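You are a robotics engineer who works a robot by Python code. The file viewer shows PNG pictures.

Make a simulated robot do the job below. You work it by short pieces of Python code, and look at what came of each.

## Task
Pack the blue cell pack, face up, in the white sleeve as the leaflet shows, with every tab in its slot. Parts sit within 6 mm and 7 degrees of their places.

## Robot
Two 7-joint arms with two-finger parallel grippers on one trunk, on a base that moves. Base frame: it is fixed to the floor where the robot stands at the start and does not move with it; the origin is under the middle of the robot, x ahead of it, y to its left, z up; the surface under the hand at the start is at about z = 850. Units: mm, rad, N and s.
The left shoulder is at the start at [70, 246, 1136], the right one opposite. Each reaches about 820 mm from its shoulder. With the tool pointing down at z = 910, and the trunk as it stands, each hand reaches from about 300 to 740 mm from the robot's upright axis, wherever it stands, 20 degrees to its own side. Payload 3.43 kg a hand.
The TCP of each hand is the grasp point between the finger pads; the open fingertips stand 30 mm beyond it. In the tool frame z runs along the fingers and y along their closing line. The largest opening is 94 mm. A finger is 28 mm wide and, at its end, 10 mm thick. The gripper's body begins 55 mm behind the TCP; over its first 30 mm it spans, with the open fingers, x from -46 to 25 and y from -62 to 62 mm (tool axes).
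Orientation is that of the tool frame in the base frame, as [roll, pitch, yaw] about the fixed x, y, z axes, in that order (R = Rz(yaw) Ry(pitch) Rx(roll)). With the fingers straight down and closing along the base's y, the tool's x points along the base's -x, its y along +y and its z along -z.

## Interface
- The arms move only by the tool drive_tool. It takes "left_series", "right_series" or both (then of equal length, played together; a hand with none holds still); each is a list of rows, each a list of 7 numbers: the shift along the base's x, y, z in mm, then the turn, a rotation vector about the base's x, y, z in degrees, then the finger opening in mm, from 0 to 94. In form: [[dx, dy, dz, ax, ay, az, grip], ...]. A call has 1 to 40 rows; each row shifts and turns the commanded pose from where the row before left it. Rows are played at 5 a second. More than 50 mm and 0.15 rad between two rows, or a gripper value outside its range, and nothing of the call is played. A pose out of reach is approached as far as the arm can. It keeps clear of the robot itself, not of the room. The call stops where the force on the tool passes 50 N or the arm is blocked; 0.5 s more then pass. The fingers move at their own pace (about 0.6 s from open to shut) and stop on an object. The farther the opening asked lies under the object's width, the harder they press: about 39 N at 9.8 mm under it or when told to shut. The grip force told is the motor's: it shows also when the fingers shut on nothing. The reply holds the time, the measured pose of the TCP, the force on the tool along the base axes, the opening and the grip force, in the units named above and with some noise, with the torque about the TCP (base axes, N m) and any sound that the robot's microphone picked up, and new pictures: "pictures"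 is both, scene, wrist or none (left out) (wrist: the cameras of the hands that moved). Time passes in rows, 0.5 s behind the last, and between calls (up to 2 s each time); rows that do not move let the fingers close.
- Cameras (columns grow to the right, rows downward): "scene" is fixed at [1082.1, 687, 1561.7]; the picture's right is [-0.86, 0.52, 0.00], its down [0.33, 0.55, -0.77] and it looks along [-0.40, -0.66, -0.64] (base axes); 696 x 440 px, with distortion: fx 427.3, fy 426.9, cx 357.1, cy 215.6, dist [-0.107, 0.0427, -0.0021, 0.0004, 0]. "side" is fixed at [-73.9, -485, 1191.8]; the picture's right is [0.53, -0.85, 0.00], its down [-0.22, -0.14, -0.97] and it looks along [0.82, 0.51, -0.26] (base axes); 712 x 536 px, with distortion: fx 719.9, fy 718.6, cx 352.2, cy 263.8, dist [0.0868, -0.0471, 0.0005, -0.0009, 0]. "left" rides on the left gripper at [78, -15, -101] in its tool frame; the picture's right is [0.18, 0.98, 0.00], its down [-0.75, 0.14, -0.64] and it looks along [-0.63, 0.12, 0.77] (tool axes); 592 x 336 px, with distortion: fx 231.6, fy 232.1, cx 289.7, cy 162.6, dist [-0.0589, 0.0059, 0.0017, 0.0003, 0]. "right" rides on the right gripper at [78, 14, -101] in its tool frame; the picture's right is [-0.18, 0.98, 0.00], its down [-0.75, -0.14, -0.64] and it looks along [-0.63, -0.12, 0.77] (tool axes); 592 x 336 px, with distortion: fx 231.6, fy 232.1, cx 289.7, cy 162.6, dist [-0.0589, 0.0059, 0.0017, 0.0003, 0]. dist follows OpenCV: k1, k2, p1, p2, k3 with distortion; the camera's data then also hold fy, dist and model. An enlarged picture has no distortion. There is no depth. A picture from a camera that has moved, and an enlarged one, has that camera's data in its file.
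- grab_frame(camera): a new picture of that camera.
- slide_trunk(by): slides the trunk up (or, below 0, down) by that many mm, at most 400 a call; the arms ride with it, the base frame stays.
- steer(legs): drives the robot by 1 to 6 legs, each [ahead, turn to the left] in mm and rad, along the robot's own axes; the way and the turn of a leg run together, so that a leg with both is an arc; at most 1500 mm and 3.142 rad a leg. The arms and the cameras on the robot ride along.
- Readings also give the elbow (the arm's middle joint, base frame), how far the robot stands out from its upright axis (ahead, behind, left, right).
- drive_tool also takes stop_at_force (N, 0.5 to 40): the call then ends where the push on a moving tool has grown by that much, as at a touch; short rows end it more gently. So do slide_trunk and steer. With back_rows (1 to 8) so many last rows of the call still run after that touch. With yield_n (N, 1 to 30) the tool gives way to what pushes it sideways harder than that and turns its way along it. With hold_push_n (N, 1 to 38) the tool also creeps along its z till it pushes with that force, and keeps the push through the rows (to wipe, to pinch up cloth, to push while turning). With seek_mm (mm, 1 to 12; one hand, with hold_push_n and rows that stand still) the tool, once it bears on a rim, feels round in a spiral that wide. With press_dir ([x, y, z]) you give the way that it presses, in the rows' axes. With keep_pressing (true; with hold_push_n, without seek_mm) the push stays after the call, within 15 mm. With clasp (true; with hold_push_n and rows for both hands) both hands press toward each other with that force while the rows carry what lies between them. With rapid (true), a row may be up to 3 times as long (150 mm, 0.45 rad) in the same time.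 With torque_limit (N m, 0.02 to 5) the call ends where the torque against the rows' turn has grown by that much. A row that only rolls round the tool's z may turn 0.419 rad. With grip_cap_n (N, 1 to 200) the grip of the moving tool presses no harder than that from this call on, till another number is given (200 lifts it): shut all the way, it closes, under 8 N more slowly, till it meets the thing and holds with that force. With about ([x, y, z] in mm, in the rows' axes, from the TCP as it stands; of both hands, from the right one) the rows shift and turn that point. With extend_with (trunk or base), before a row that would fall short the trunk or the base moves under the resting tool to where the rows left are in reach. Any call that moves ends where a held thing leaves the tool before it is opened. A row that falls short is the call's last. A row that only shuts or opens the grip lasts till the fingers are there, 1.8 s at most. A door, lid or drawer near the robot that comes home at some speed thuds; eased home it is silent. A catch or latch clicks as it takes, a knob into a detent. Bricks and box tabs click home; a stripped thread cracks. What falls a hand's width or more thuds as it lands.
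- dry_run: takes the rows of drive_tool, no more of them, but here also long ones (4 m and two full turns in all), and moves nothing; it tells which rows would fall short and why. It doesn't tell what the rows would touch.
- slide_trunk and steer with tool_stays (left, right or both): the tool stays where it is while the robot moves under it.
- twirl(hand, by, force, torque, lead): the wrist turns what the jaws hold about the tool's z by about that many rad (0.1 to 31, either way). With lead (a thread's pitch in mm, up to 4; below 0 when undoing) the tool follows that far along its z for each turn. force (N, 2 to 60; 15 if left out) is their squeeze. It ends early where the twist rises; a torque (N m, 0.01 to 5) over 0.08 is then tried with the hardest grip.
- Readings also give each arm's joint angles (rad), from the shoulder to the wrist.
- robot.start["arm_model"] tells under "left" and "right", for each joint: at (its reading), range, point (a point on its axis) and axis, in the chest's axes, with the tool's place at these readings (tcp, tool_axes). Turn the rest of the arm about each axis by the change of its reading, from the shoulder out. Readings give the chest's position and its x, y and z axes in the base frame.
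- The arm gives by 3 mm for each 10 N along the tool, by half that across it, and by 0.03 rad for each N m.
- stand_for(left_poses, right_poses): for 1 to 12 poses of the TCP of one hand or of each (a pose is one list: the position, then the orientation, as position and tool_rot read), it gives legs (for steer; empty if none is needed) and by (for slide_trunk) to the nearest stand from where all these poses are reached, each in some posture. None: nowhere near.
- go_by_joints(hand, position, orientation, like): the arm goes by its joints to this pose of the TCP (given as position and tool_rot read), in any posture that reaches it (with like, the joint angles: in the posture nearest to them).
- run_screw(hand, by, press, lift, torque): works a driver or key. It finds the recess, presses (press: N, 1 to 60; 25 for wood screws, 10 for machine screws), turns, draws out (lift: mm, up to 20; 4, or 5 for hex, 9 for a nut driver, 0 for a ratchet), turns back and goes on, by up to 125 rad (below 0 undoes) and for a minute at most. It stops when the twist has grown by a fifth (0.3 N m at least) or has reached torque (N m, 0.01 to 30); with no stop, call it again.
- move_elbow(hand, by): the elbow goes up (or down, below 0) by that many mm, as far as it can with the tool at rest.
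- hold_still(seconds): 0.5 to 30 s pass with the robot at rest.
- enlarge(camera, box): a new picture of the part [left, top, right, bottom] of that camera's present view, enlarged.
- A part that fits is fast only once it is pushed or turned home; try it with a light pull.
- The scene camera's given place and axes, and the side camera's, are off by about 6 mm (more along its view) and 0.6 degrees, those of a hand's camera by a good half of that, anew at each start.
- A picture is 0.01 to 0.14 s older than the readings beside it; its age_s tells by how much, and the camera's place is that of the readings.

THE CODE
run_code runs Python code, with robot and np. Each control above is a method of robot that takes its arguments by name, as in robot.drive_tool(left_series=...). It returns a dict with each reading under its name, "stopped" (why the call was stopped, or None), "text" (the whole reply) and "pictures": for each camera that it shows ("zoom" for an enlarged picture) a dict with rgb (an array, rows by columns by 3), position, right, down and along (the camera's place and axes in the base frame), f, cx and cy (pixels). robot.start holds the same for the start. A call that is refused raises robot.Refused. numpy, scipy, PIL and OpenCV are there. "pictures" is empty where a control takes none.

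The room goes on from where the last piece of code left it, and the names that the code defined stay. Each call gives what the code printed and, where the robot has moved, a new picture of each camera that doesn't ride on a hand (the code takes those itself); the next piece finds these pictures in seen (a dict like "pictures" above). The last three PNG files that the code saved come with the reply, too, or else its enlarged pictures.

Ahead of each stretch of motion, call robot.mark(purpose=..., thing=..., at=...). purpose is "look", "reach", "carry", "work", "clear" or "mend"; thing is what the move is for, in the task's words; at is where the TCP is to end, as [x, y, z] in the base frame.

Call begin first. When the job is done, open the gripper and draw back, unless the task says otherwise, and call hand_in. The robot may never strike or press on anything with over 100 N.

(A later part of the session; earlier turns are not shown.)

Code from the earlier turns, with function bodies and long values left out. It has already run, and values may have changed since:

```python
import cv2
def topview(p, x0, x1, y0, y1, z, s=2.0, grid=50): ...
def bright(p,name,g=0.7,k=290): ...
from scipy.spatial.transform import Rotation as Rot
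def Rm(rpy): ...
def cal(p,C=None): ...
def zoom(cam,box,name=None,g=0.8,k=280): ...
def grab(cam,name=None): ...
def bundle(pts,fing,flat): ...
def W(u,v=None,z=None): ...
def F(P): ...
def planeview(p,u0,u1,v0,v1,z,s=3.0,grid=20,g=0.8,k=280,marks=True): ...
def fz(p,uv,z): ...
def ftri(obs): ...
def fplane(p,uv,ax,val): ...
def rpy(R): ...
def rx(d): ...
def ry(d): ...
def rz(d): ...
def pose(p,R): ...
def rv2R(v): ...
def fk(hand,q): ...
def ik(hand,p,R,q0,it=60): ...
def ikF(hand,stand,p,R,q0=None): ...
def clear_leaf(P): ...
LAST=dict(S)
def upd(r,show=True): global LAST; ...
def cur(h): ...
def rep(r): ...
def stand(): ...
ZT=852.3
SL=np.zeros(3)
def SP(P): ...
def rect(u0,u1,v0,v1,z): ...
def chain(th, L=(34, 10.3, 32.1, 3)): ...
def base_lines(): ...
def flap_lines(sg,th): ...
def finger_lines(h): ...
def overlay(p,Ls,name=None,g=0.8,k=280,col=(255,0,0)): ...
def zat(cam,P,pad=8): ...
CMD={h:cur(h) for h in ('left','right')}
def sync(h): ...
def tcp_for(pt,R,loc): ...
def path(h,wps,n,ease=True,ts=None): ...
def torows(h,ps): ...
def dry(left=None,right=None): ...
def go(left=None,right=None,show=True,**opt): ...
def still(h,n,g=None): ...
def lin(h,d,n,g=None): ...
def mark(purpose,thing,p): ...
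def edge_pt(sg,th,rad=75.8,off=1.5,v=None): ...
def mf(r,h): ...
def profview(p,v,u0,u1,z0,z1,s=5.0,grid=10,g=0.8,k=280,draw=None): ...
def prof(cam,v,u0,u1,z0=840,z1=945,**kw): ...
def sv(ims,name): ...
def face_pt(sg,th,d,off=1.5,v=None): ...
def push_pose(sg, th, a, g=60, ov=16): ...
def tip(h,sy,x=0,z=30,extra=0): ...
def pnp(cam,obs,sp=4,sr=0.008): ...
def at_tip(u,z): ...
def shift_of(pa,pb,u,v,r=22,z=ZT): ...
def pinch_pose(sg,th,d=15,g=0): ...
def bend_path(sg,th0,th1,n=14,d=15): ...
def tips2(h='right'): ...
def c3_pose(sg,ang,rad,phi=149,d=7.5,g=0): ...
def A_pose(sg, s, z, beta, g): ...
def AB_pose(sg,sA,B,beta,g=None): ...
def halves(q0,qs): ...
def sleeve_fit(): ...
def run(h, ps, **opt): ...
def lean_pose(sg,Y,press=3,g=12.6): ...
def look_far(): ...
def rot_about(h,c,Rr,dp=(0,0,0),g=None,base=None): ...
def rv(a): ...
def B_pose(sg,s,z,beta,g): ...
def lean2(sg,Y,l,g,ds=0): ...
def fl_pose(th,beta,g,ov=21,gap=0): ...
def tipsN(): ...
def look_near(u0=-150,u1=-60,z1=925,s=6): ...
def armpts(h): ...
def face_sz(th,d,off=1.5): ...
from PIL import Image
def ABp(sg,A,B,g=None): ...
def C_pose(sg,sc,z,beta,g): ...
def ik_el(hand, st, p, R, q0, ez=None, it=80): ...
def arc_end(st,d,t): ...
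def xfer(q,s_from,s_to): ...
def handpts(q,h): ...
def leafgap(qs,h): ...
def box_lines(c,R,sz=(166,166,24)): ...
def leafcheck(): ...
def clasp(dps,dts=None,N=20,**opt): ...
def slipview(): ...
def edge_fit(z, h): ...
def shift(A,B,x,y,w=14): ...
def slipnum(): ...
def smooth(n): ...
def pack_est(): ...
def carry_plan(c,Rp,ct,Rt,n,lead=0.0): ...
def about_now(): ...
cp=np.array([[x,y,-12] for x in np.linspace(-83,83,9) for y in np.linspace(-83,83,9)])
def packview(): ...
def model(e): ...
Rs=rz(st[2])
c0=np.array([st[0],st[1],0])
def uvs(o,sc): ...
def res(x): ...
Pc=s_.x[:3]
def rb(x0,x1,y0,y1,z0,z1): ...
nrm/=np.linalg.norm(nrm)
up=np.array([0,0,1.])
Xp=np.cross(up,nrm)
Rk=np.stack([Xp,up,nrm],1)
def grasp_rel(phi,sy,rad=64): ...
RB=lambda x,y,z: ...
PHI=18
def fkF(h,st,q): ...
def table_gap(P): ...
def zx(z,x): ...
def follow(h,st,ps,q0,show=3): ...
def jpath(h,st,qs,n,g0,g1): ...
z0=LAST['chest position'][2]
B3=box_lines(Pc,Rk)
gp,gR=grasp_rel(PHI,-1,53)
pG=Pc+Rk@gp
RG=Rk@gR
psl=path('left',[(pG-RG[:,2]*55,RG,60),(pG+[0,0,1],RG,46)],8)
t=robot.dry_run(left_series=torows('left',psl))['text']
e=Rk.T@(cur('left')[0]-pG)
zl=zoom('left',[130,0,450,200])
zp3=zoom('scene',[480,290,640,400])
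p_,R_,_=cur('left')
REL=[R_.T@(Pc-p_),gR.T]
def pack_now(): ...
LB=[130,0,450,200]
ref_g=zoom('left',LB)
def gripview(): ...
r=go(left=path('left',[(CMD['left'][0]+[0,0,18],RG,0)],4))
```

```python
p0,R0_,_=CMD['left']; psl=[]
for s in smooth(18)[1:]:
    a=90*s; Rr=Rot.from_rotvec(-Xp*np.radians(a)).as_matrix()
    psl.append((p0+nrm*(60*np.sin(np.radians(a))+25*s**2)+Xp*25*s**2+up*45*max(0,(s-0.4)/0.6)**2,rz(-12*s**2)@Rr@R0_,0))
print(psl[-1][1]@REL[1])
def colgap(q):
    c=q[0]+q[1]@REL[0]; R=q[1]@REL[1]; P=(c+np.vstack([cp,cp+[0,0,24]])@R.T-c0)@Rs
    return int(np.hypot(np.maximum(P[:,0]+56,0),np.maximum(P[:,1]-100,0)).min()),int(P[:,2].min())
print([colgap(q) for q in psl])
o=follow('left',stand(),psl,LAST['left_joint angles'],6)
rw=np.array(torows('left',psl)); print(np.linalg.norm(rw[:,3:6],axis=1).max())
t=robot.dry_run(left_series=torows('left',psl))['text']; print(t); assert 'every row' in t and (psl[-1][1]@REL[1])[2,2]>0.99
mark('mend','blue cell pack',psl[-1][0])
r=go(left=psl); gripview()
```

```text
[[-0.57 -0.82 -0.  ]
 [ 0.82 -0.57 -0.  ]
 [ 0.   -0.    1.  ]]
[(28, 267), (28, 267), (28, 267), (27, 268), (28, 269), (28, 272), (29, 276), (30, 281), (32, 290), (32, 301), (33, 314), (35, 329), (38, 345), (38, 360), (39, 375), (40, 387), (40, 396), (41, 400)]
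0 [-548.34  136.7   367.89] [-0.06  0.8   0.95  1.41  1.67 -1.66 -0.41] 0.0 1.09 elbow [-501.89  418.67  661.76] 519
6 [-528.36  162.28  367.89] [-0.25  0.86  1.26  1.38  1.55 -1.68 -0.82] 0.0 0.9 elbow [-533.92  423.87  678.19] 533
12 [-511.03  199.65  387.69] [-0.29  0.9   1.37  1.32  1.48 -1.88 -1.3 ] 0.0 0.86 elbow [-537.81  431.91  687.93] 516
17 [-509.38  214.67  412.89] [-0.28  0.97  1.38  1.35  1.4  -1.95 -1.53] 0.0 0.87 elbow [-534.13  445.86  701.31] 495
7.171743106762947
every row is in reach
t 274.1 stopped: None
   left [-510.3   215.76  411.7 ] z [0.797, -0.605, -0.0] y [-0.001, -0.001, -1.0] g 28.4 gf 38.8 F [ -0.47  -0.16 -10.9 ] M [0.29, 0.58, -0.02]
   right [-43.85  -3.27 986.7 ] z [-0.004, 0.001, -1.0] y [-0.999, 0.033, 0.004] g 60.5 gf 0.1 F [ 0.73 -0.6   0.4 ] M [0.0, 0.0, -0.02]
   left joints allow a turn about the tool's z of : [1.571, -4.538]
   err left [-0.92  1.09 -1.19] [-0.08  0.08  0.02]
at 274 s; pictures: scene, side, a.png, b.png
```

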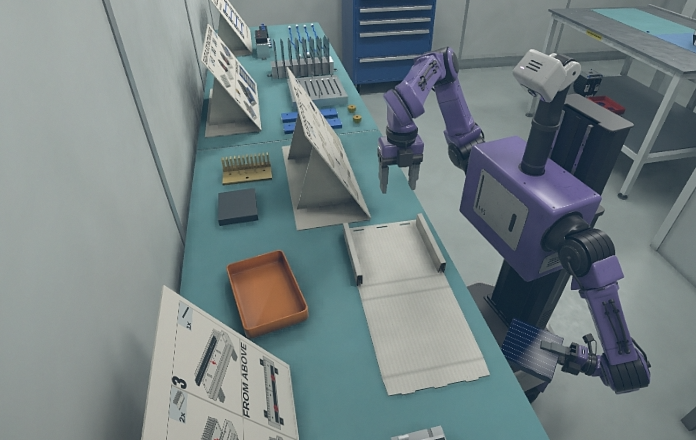

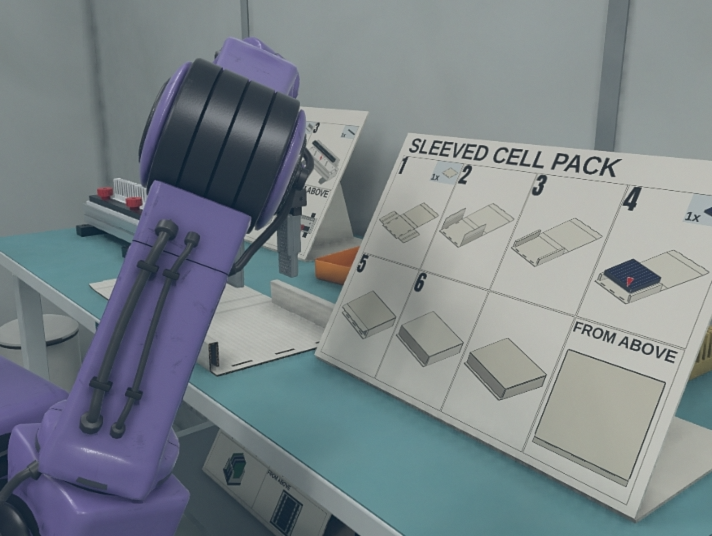

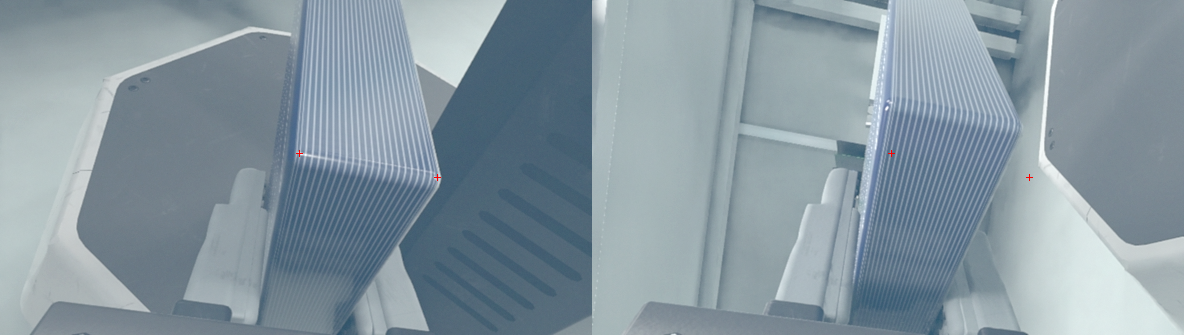

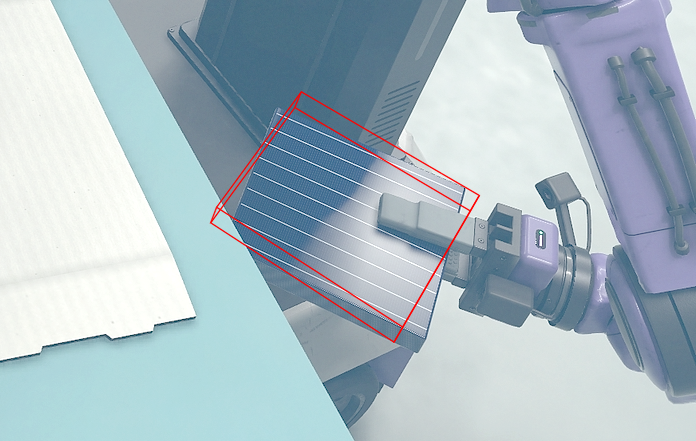

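```python
REL0=[REL[0].copy(),REL[1].copy()]
def set_rel(d,dx=0,dz=0):
    piv=np.array([0,0,-15.]); Rr=ry(-d); REL[0]=piv+Rr@(REL0[0]-piv)+[dx,0,dz]; REL[1]=Rr@REL0[1]
set_rel(10); print(REL,colgap(cur('left'))); assert colgap(cur('left'))[0]>30
mark('mend','blue cell pack',cur('left')[0]+[0,0,370])
z0=LAST['chest position'][2]
r=upd(robot.slide_trunk(by=368.0,tool_stays='right'))
print(stand(),LAST['right_joint angles'],LAST['left_joint angles'])
CMD['left']=(CMD['left'][0]+[0,0,LAST['chest position'][2]-z0],CMD['left'][1],CMD['left'][2]); print(cur('left')[0]-CMD['left'][0]); sync('right')
gripview(); B=box_lines(*pack_now()); zq=zat('scene',np.vstack(B),8); Image.fromarray(overlay(zq,B,None,0.55,330)).resize((1392,880)).save('b.png')
```

```text
[array([-11.9 ,   0.  ,  53.06]), array([[-0.14,  0.99,  0.  ],
       [ 0.  ,  0.  , -1.  ],
       [-0.99, -0.14,  0.  ]])] (60, 399)
t 280.2 stopped: None
   left [-509.67  215.76  778.9 ] z [0.795, -0.606, -0.0] y [-0.003, -0.003, -1.0] g 28.4 gf 39.3 F [ -0.28  -0.1  -11.1 ] M [0.25, 0.57, 0.0]
   right [-43.75  -3.56 986.1 ] z [-0.004, 0.001, -1.0] y [-0.999, 0.034, 0.004] g 60.5 gf 0.1 F [ 0.69  0.76 -0.3 ] M [0.01, -0.02, 0.0]
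(np.float64(-467.54850875385085), np.float64(-18.55483662149282), np.float64(9.739154175472242), 1245.7) [2.314, 0.061, 0.613, 1.939, -0.616, -0.78, -0.061] [0.04, 0.871, 0.874, 1.335, 1.794, -2.19, -1.508]
[-0.28  1.1  -1.39]
at 280 s; pictures: scene, side, a.png, b.png
```

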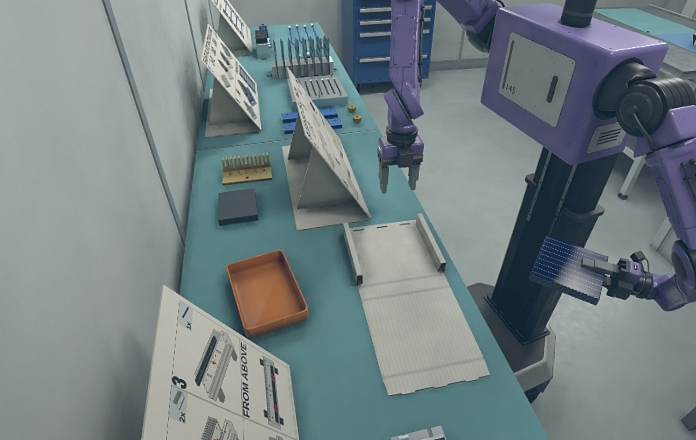

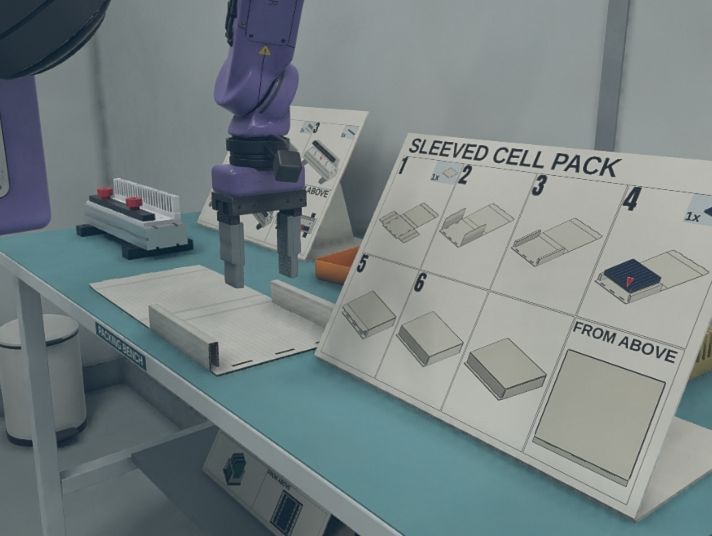

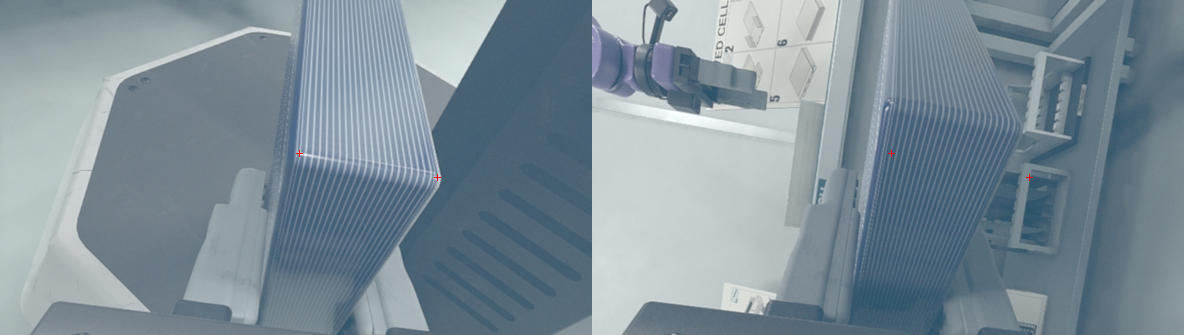

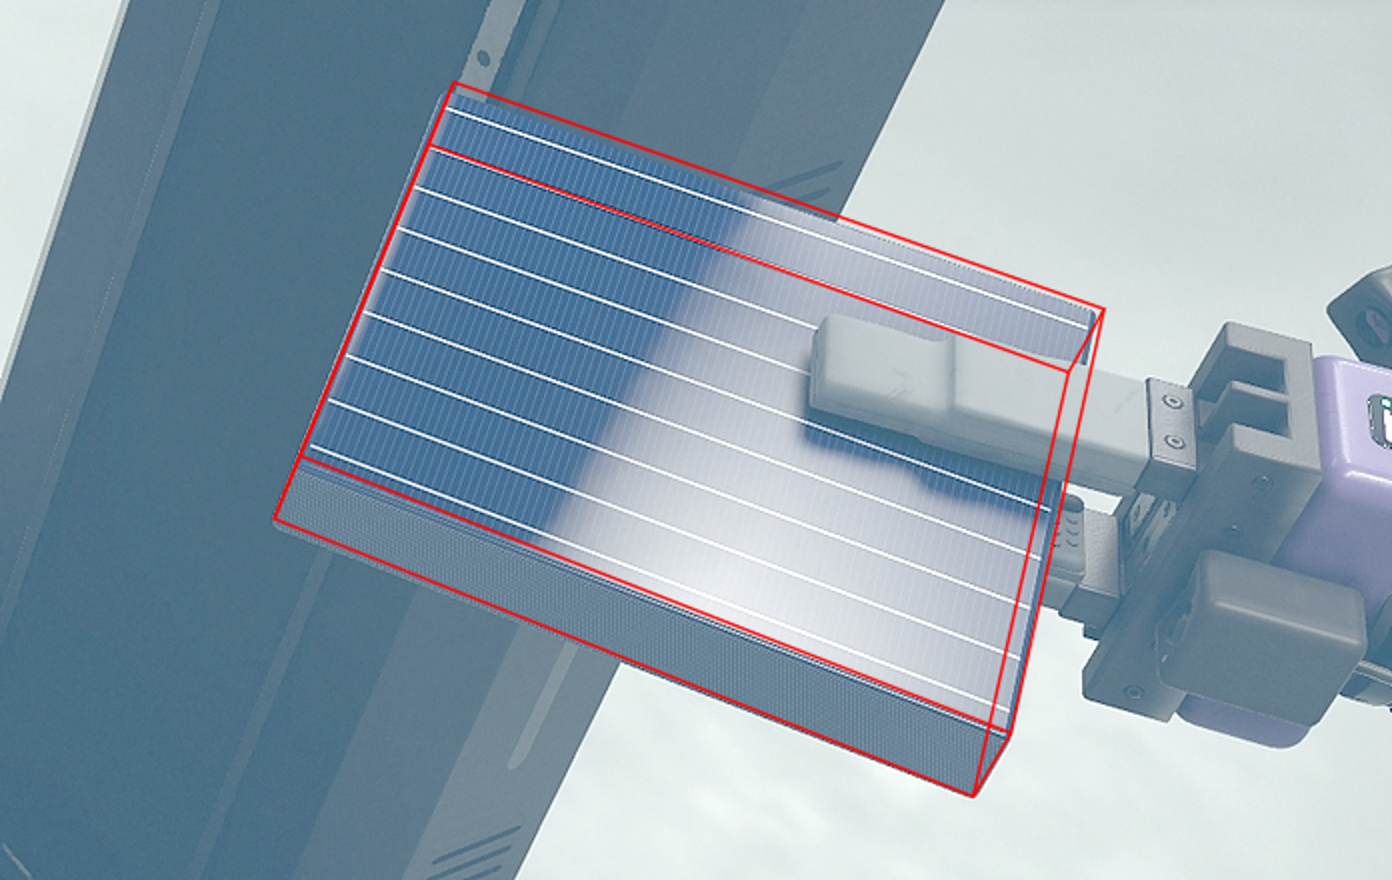

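```python
set_rel(10,-1.5,1.0)
def pack_pose(gam,u=0,v=20.3,z=ZT,yaw=0,roll=0):
    R=rz(SL[2]+yaw)@ry(roll)@rx(gam)@rz(90); return SP([u,v,z])-R@np.array([-83,0,-12.]),R
def tool_for(c,R,g=0):
    Rt=R@REL[1].T; return (c-Rt@REL[0],Rt,g)
qE=tool_for(*pack_pose(20,0,30,898)); print(qE)
R0_=CMD['left'][1]
w1=(np.array([-420,265,915.]),rz(-12)@R0_,0); w2=(np.array([-240,290,995.]),rz(-28)@R0_,0); w3=(np.array([-70,235,990.]),rx(9)@rz(-42)@R0_,0)
psl=path('left',[w1,w2,w3,qE],32)
def packpts(q): c=q[0]+q[1]@REL[0]; return c+np.vstack([cp,cp+[0,0,24]])@(q[1]@REL[1]).T
print([int(table_gap(packpts(q))) for q in psl]); print([int(table_gap(handpts(q,'l'))) for q in psl]); print([colgap(q)[0] for q in psl[:10]])
print([int(np.linalg.norm(packpts(a)[:,None]-handpts(CMD['right'],'r')[None],axis=2).min()) for a in psl])
o=follow('left',stand(),psl,LAST['left_joint angles'],4)
qF=tool_for(*pack_pose(20)); print('lowest at place',handpts((qF[0],qF[1],28),'l')[:,2].min(), np.sort(handpts((qF[0],qF[1],28),'l')[16:,2])[:3])
t=robot.dry_run(left_series=torows('left',psl+[qF]))['text']; print(t)
```

```text
(array([-20.92, 152.75, 955.34]), array([[-0.99,  0.01,  0.11],
       [-0.1 ,  0.34, -0.93],
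       [-0.05, -0.94, -0.34]]), 0)
[206, 202, 197, 191, 184, 175, 165, 154, 141, 128, 115, 102, 91, 85, 83, 87, 92, 91, 88, 85, 81, 77, 73, 70, 66, 58, 49, 39, 29, 20, 13, 8]
[342, 338, 332, 326, 318, 309, 298, 286, 273, 258, 242, 224, 206, 187, 167, 140, 114, 90, 67, 50, 46, 46, 47, 46, 46, 45, 43, 39, 34, 30, 27, 24]
[65, 69, 74, 81, 89, 98, 108, 119, 130, 143]
[348, 341, 334, 325, 316, 307, 296, 283, 268, 253, 237, 220, 203, 187, 173, 160, 150, 140, 130, 119, 108, 99, 91, 85, 81, 77, 64, 51, 42, 37, 35, 37]
0 [-506.36  217.77  788.35] [-0.06  0.97  1.07  1.41  1.58 -2.04 -1.56] 0.0 0.82 elbow [-502.61  452.98 1062.11] 342
4 [-482.38  237.14  838.77] [-0.08  1.23  1.22  1.67  1.29 -1.83 -1.6 ] 0.0 0.85 elbow [-505.09  492.67 1124.85] 319
8 [-435.7   260.14  900.82] [ 0.11  1.54  1.18  1.95  1.07 -1.64 -1.53] 0.0 0.57 elbow [-495.88  519.09 1207.34] 273
12 [-359.43  278.21  956.32] [ 0.36  1.8   1.27  2.15  0.81 -1.44 -1.23] 0.0 0.37 elbow [-510.64  516.45 1279.06] 206
16 [-255.87  289.73  994.08] [ 0.68  1.81  1.41  2.15  0.6  -1.29 -0.78] 0.0 0.37 elbow [-517.46  515.26 1273.55] 115
20 [-150.18  273.56  993.81] [ 1.04  1.53  1.37  1.97  0.37 -1.15 -0.46] 0.0 0.55 elbow [-458.54  525.38 1220.61] 47
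24 [-69.67 234.75 989.97] [ 1.27  1.23  1.26  1.76  0.28 -1.11 -0.3 ] 0.0 0.75 elbow [-370.86  515.04 1200.92] 47
28 [-32.69 183.4  969.76] [ 1.38  1.02  1.16  1.69  0.18 -0.96 -0.28] 0.0 0.83 elbow [-311.44  493.18 1201.63] 35
31 [-20.92 152.75 955.34] [ 1.42  0.9   1.12  1.65  0.15 -0.87 -0.28] 0.0 0.86 elbow [-282.62  476.65 1201.98] 25
lowest at place 868.8143218168856 [868.81 870.48 872.19]
every row is in reach
at 280 s; pictures: scene, side
```

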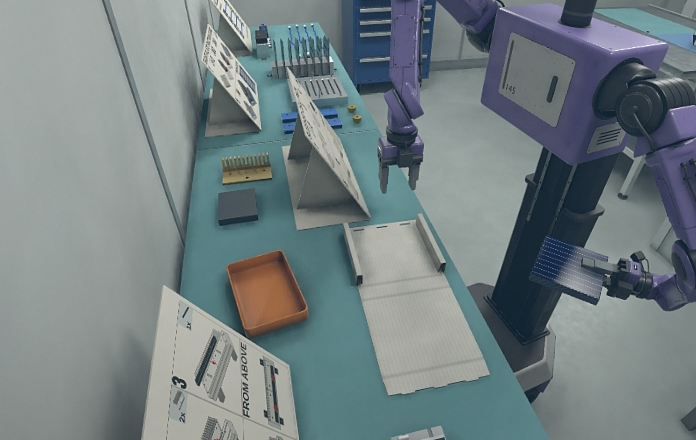

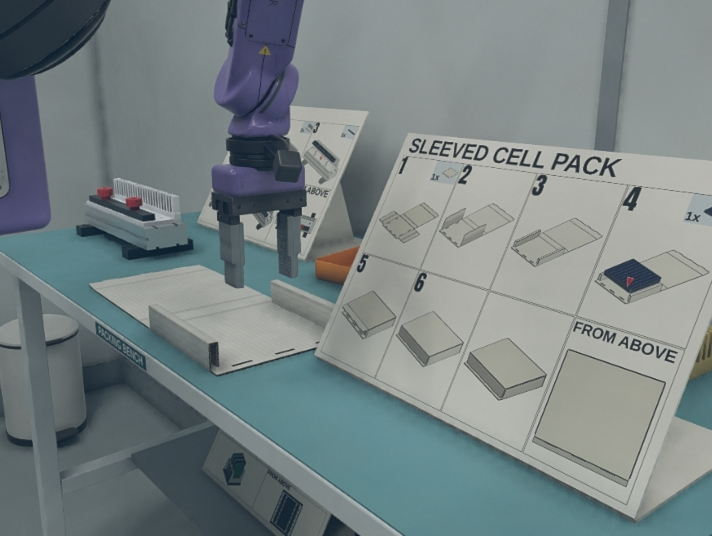

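```python
mark('carry','blue cell pack',qF[0])
r=go(left=psl); print(LAST['left_joint angles'])
def packview():
    B=box_lines(*pack_now()); global zs_,zd_,zr_
    zs_=zat('scene',np.vstack(B),14); zd_=zat('side',np.vstack(B),25); zr_=zoom('right',[110,60,490,280])
    Image.fromarray(overlay(zs_,B,None,0.6,310)).resize((1392,880)).save('b.png'); im=overlay(zd_,B,None,0.6,310); Image.fromarray(im).resize((im.shape[1]*2,im.shape[0]*2)).save('c.png')
    overlay(zr_,B+base_lines(),'a.png',0.7,300)
packview()
```

```text
t 288.2 stopped: None
   left [-21.81 154.95 954.7 ] z [0.106, -0.935, -0.338] y [0.008, 0.341, -0.94] g 28.4 gf 38.9 F [  0.48  -0.47 -12.  ] M [0.58, 0.26, -0.02]
   right [-42.43  -3.74 985.6 ] z [-0.005, 0.001, -1.0] y [-0.999, 0.034, 0.005] g 60.5 gf 0.0 F [-0.6  -0.41 -0.7 ] M [0.04, -0.02, 0.03]
   left joints allow a turn about the tool's z of : [3.491, -3.665]
   err left [-0.89  2.2  -0.64] [-0.06  0.2  -0.06]
[1.236, 0.953, 1.344, 1.663, -0.047, -0.892, -0.141]
at 288 s; pictures: scene, side, b.png, c.png, a.png
```

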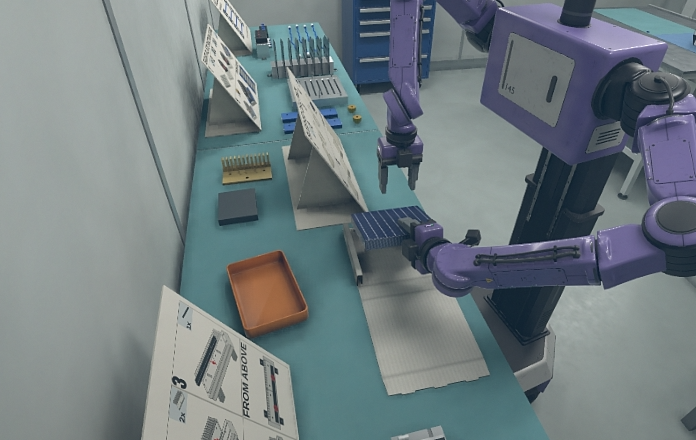

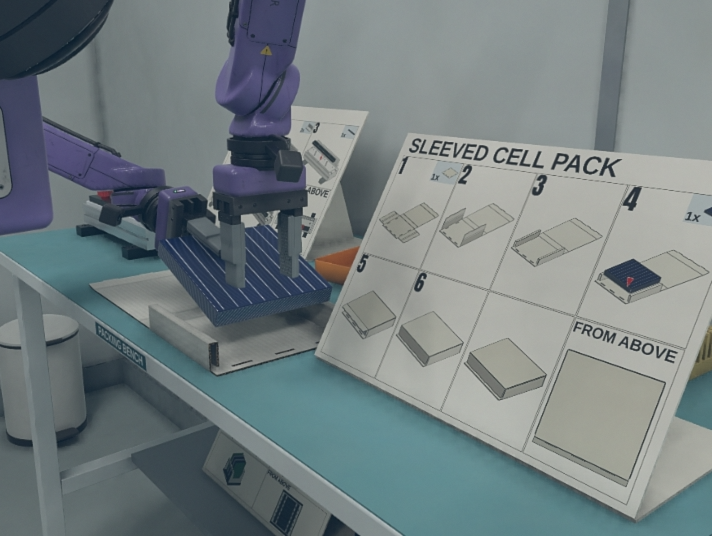

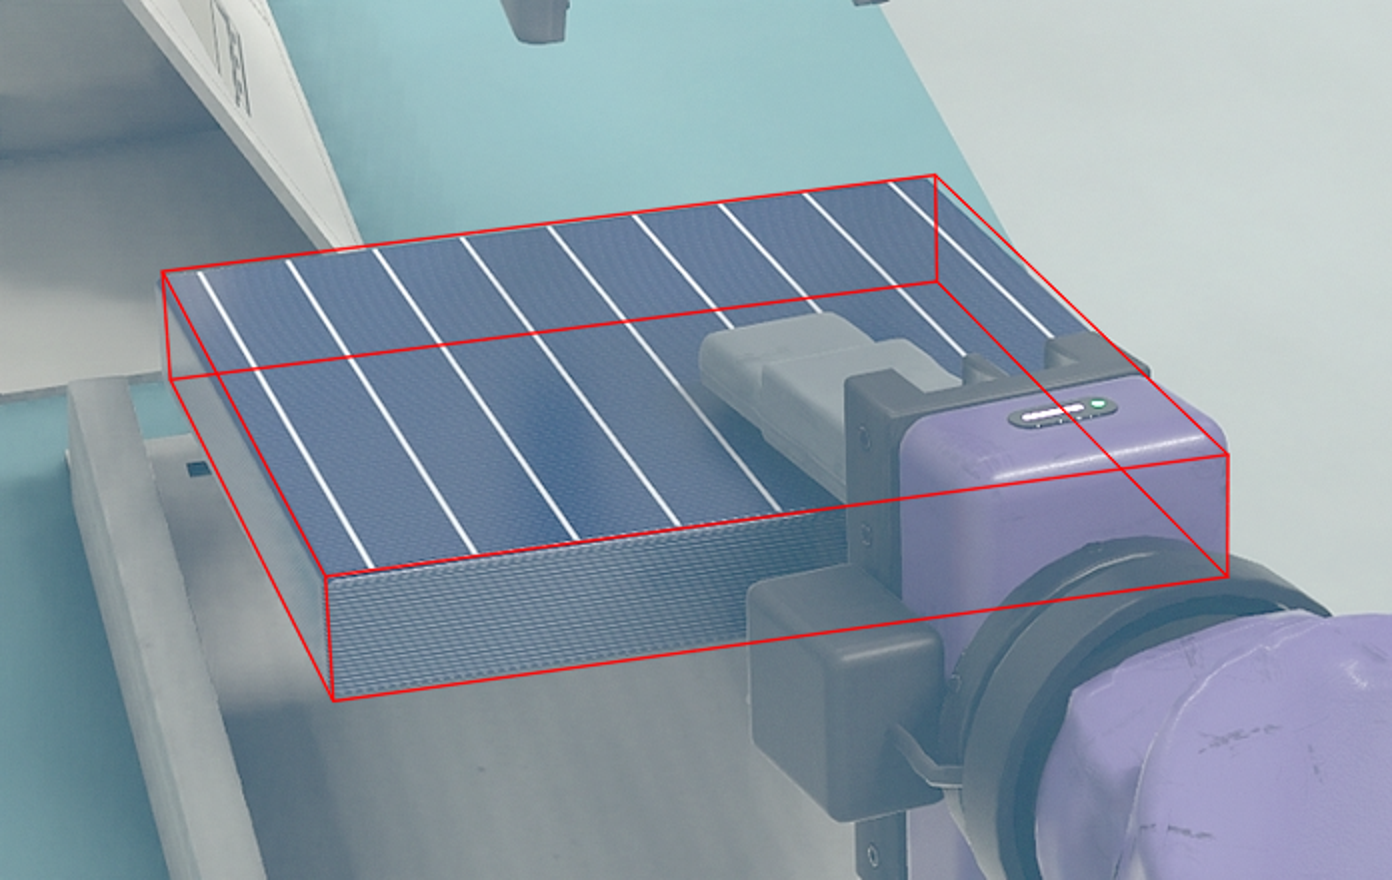

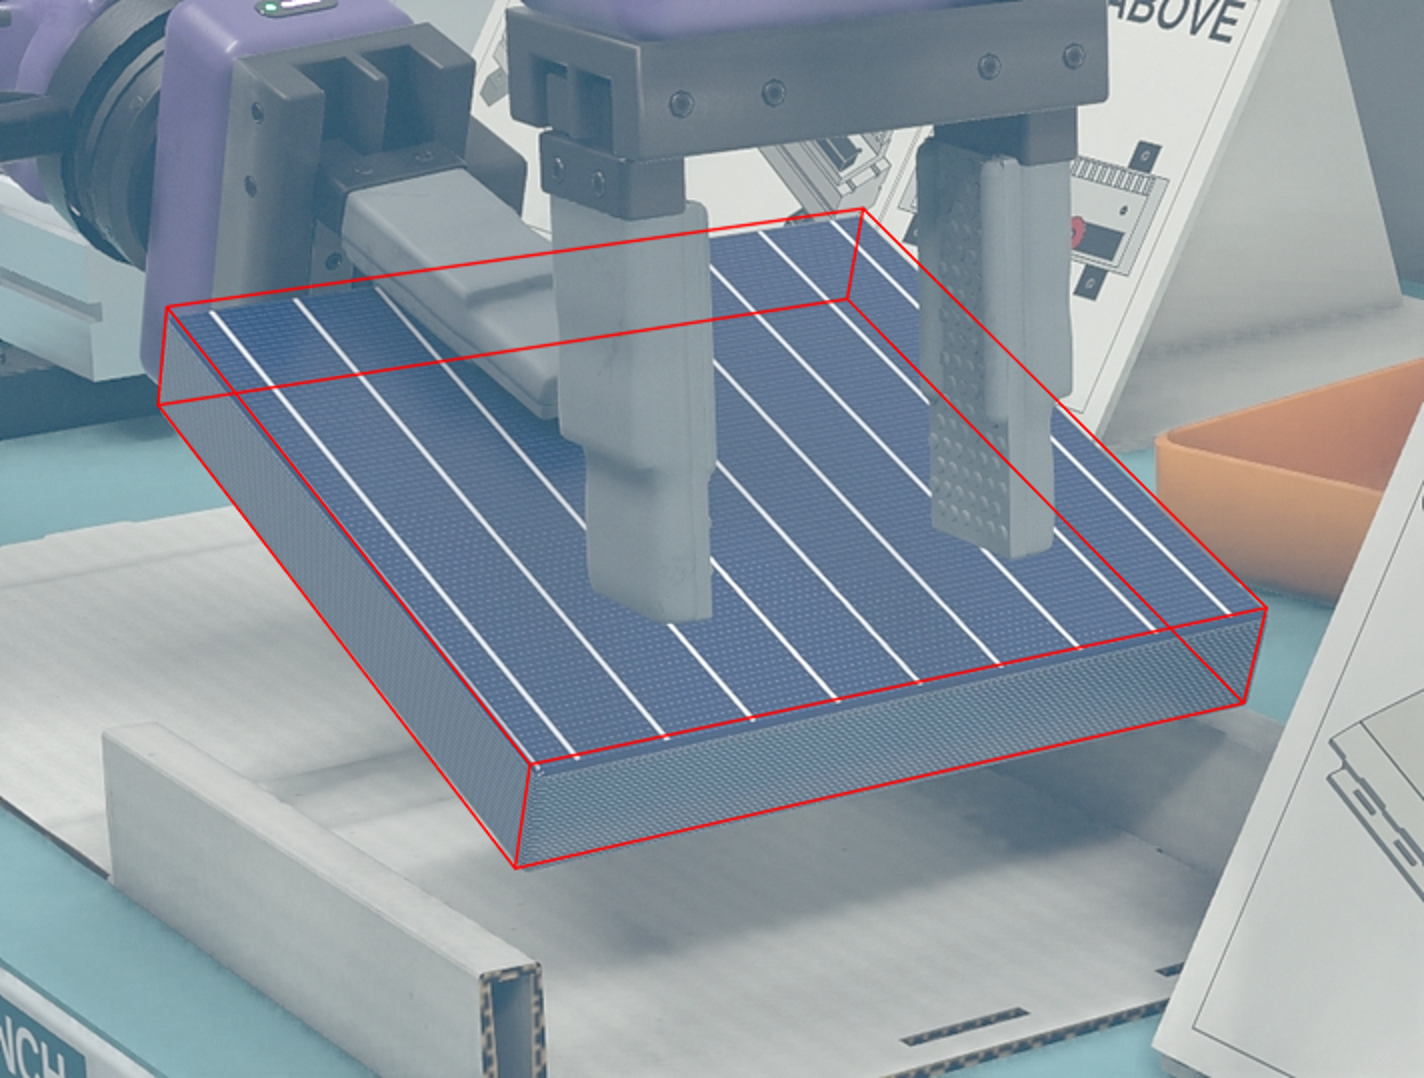

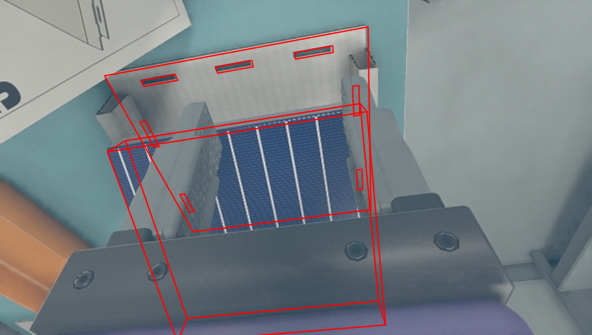

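```python
wps=[tool_for(*pack_pose(20,0.4,24,880)),tool_for(*pack_pose(18.5,0.4,19.5,858)),tool_for(*pack_pose(18,0.4,19,ZT+0.3))]
psl=path('left',wps,10)
mark('carry','blue cell pack',psl[-1][0])
r=go(left=psl,stop_at_force=8)
packview()
c,R_=pack_now(); print('front edge',rz(-SL[2])@(c+R_@[-83,0,-12]-[SL[0],SL[1],0]))
```

```text
t 290.8 stopped: None
   left [-21.75 145.05 905.1 ] z [0.105, -0.949, -0.296] y [0.01, 0.299, -0.954] g 28.4 gf 38.3 F [ 0.98 -0.09 -8.6 ] M [0.21, 0.21, -0.04]
   right [-42.65  -3.71 985.7 ] z [-0.005, 0.001, -1.0] y [-0.999, 0.034, 0.005] g 60.5 gf 0.2 F [-0.44 -0.25  0.5 ] M [0.0, -0.01, -0.02]
   left joints allow a turn about the tool's z of : [3.316, -3.84]
   err left [-0.93  1.38 -0.53] [-0.59  0.06 -0.17]
front edge [ -0.98  19.75 853.34]
at 291 s; pictures: scene, side, b.png, c.png, a.png
```

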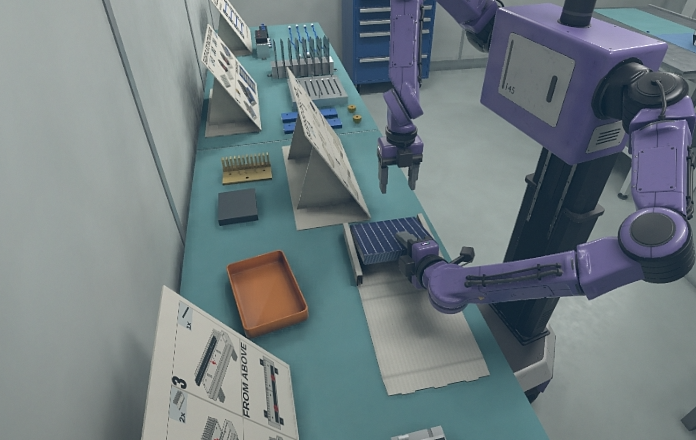

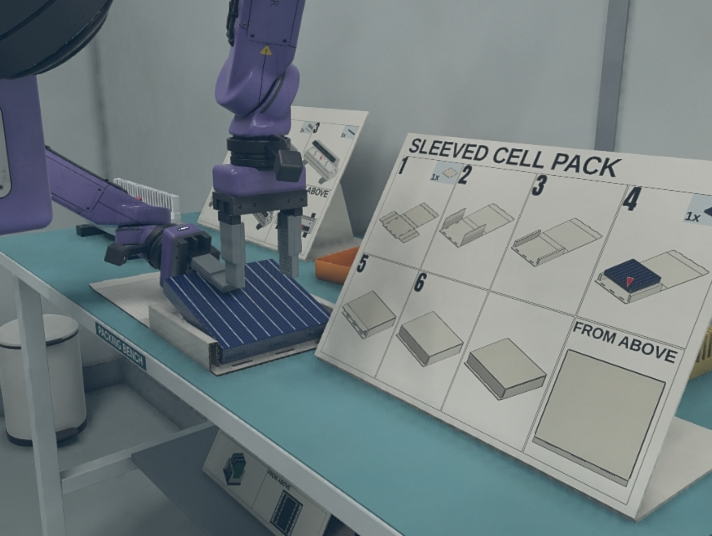

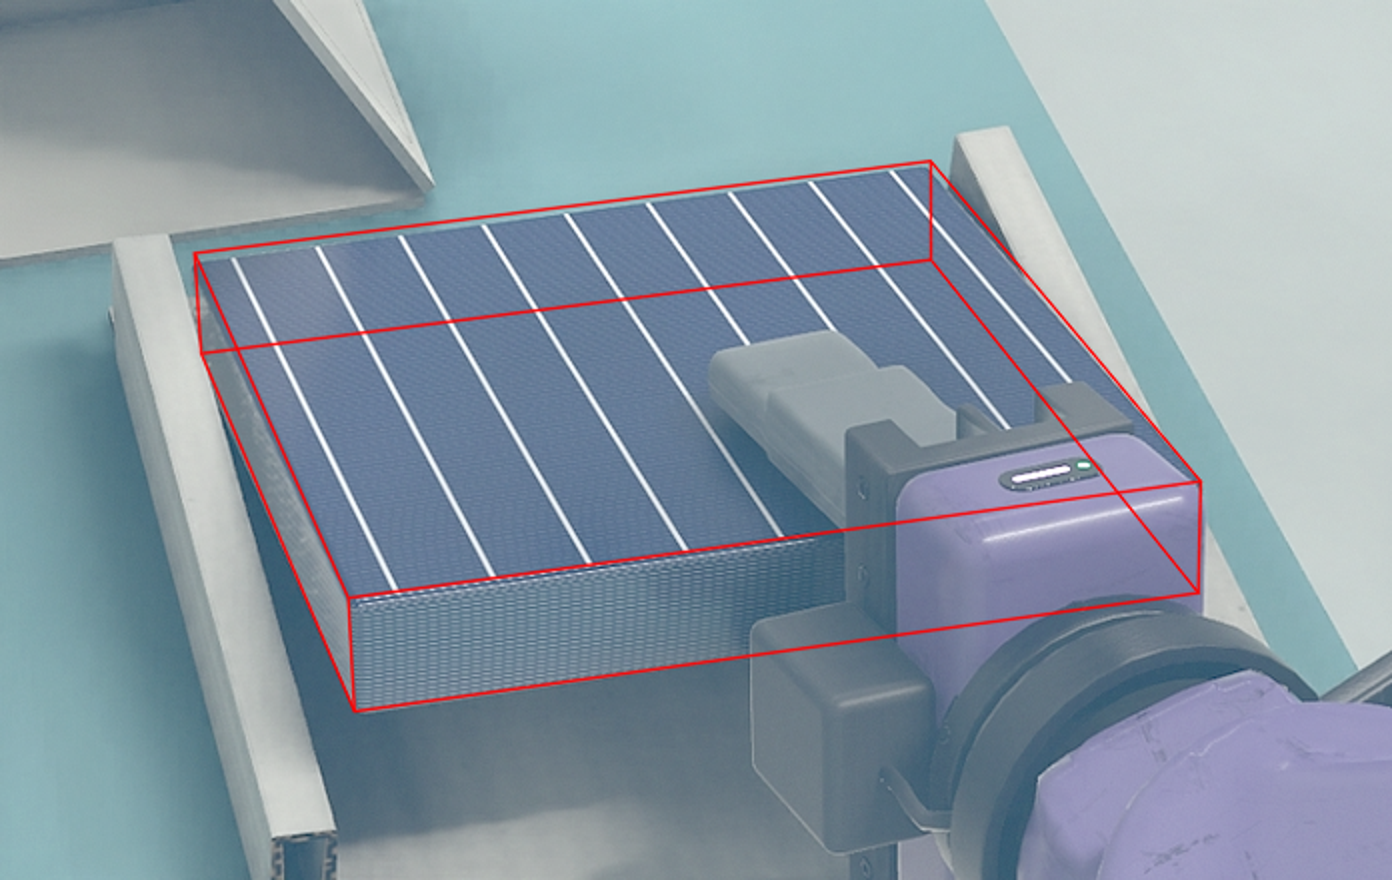

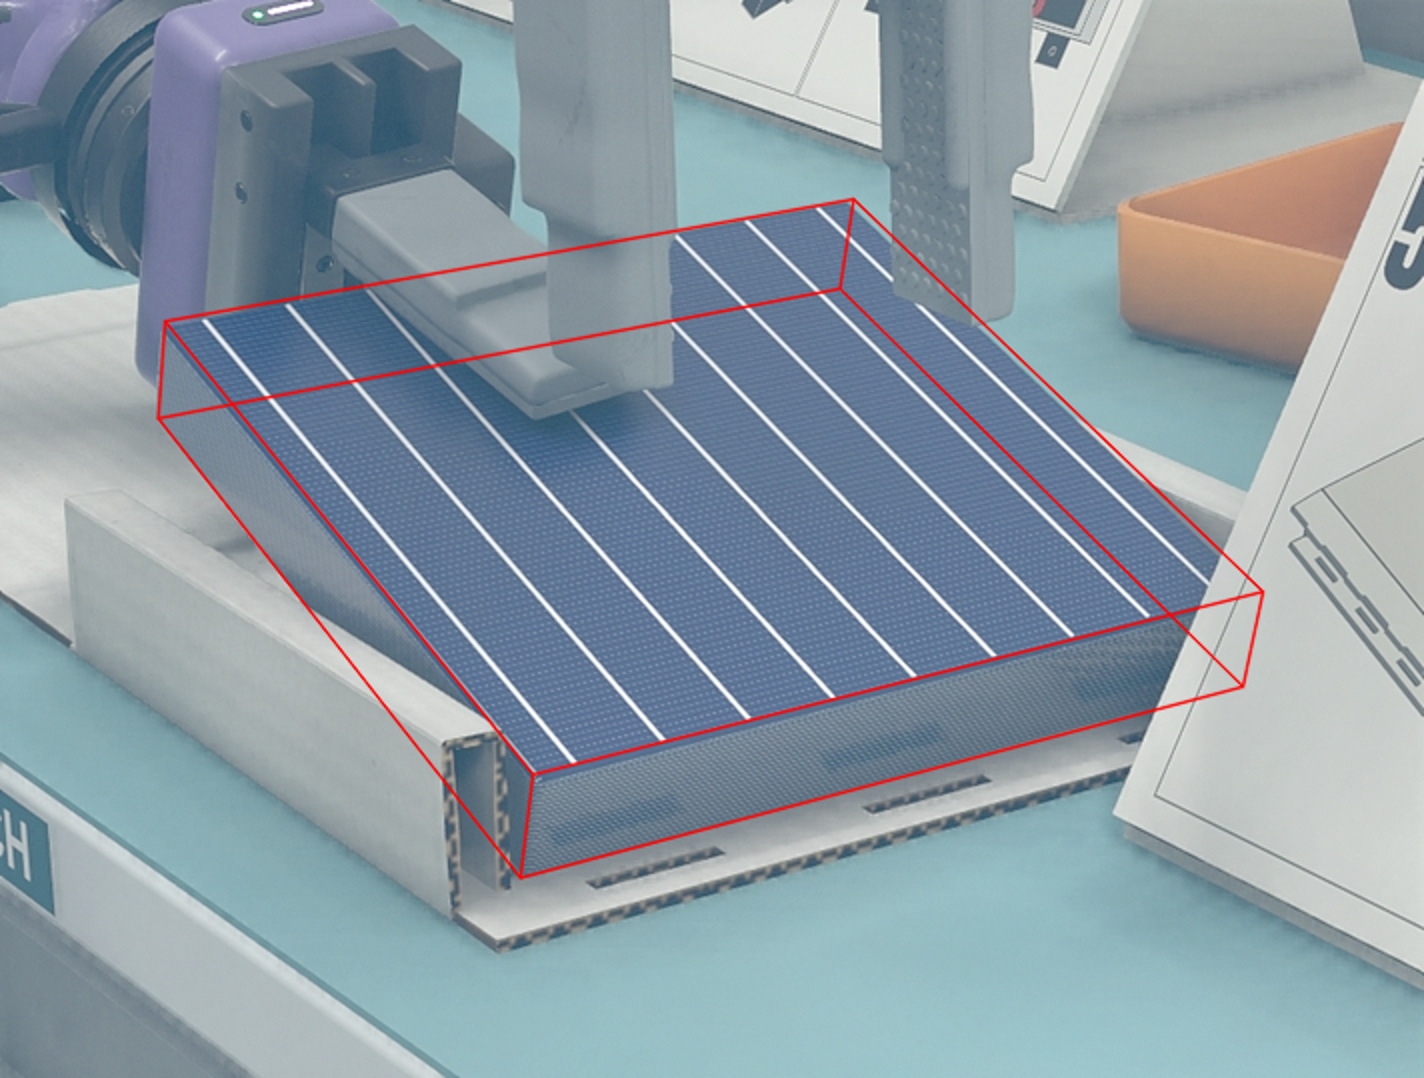

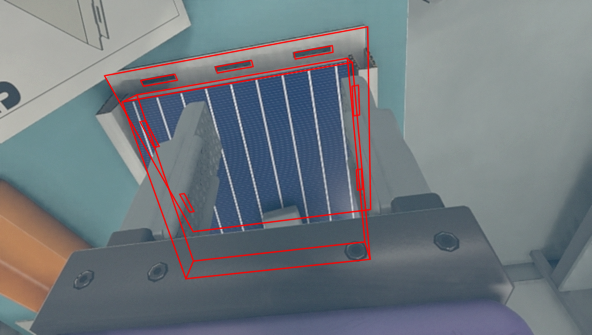

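```python
p0,R0_,_=CMD['left']; ev=rz(SL[2])@np.array([0,1.,0])
psl=[(p0,R0_,g) for g in (23,29)]+[(p0+ev*0.4*(i+1),R0_,g) for i,g in enumerate((34,40,46,52,58,64))]
psl+=[(p0+ev*d,R0_,64) for d in (5,9,14,19,24,29,34,39,43,46)]
print([round(float((q[0]+q[1]@[14,q[2]/2+10,30])[2]),1) for q in psl[-2:]])
mark('carry','blue cell pack',psl[-1][0])
r=run('left',psl)
def packshots(B=[]):
    P=SP([[x,y,z] for x in (-100,100) for y in (0,200) for z in (850,890)])
    global zs_,zd_,zr_
    zs_=zat('scene',P,6); zd_=zat('side',P,6); zr_=zoom('right',[160,70,380,194])
    Image.fromarray(overlay(zs_,B,None,0.6,310)).resize((1392,880)).save('b.png'); im=overlay(zd_,B,None,0.6,310); Image.fromarray(im).resize((im.shape[1]*2,im.shape[0]*2)).save('c.png')
    Image.fromarray(overlay(zr_,B+base_lines(),None,0.7,300)).resize((1184,672)).save('a.png')
packshots()
```

```text
[855.9, 855.9]
t 295.5 stopped: None
   left [-19.46 190.88 904.7 ] z [0.107, -0.947, -0.303] y [0.008, 0.306, -0.952] g 64.8 gf 3.3 F [-0.5  -0.38 -5.5 ] M [0.0, -0.04, -0.01]
   right [-43.21  -4.85 986.7 ] z [-0.004, 0.001, -1.0] y [-0.999, 0.033, 0.004] g 60.5 gf 0.1 F [ 0.44 -0.06  0.7 ] M [-0.03, 0.01, -0.01]
   left joints allow a turn about the tool's z of : [3.316, -3.665]
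at 295 s; pictures: scene, side, b.png, c.png, a.png
```

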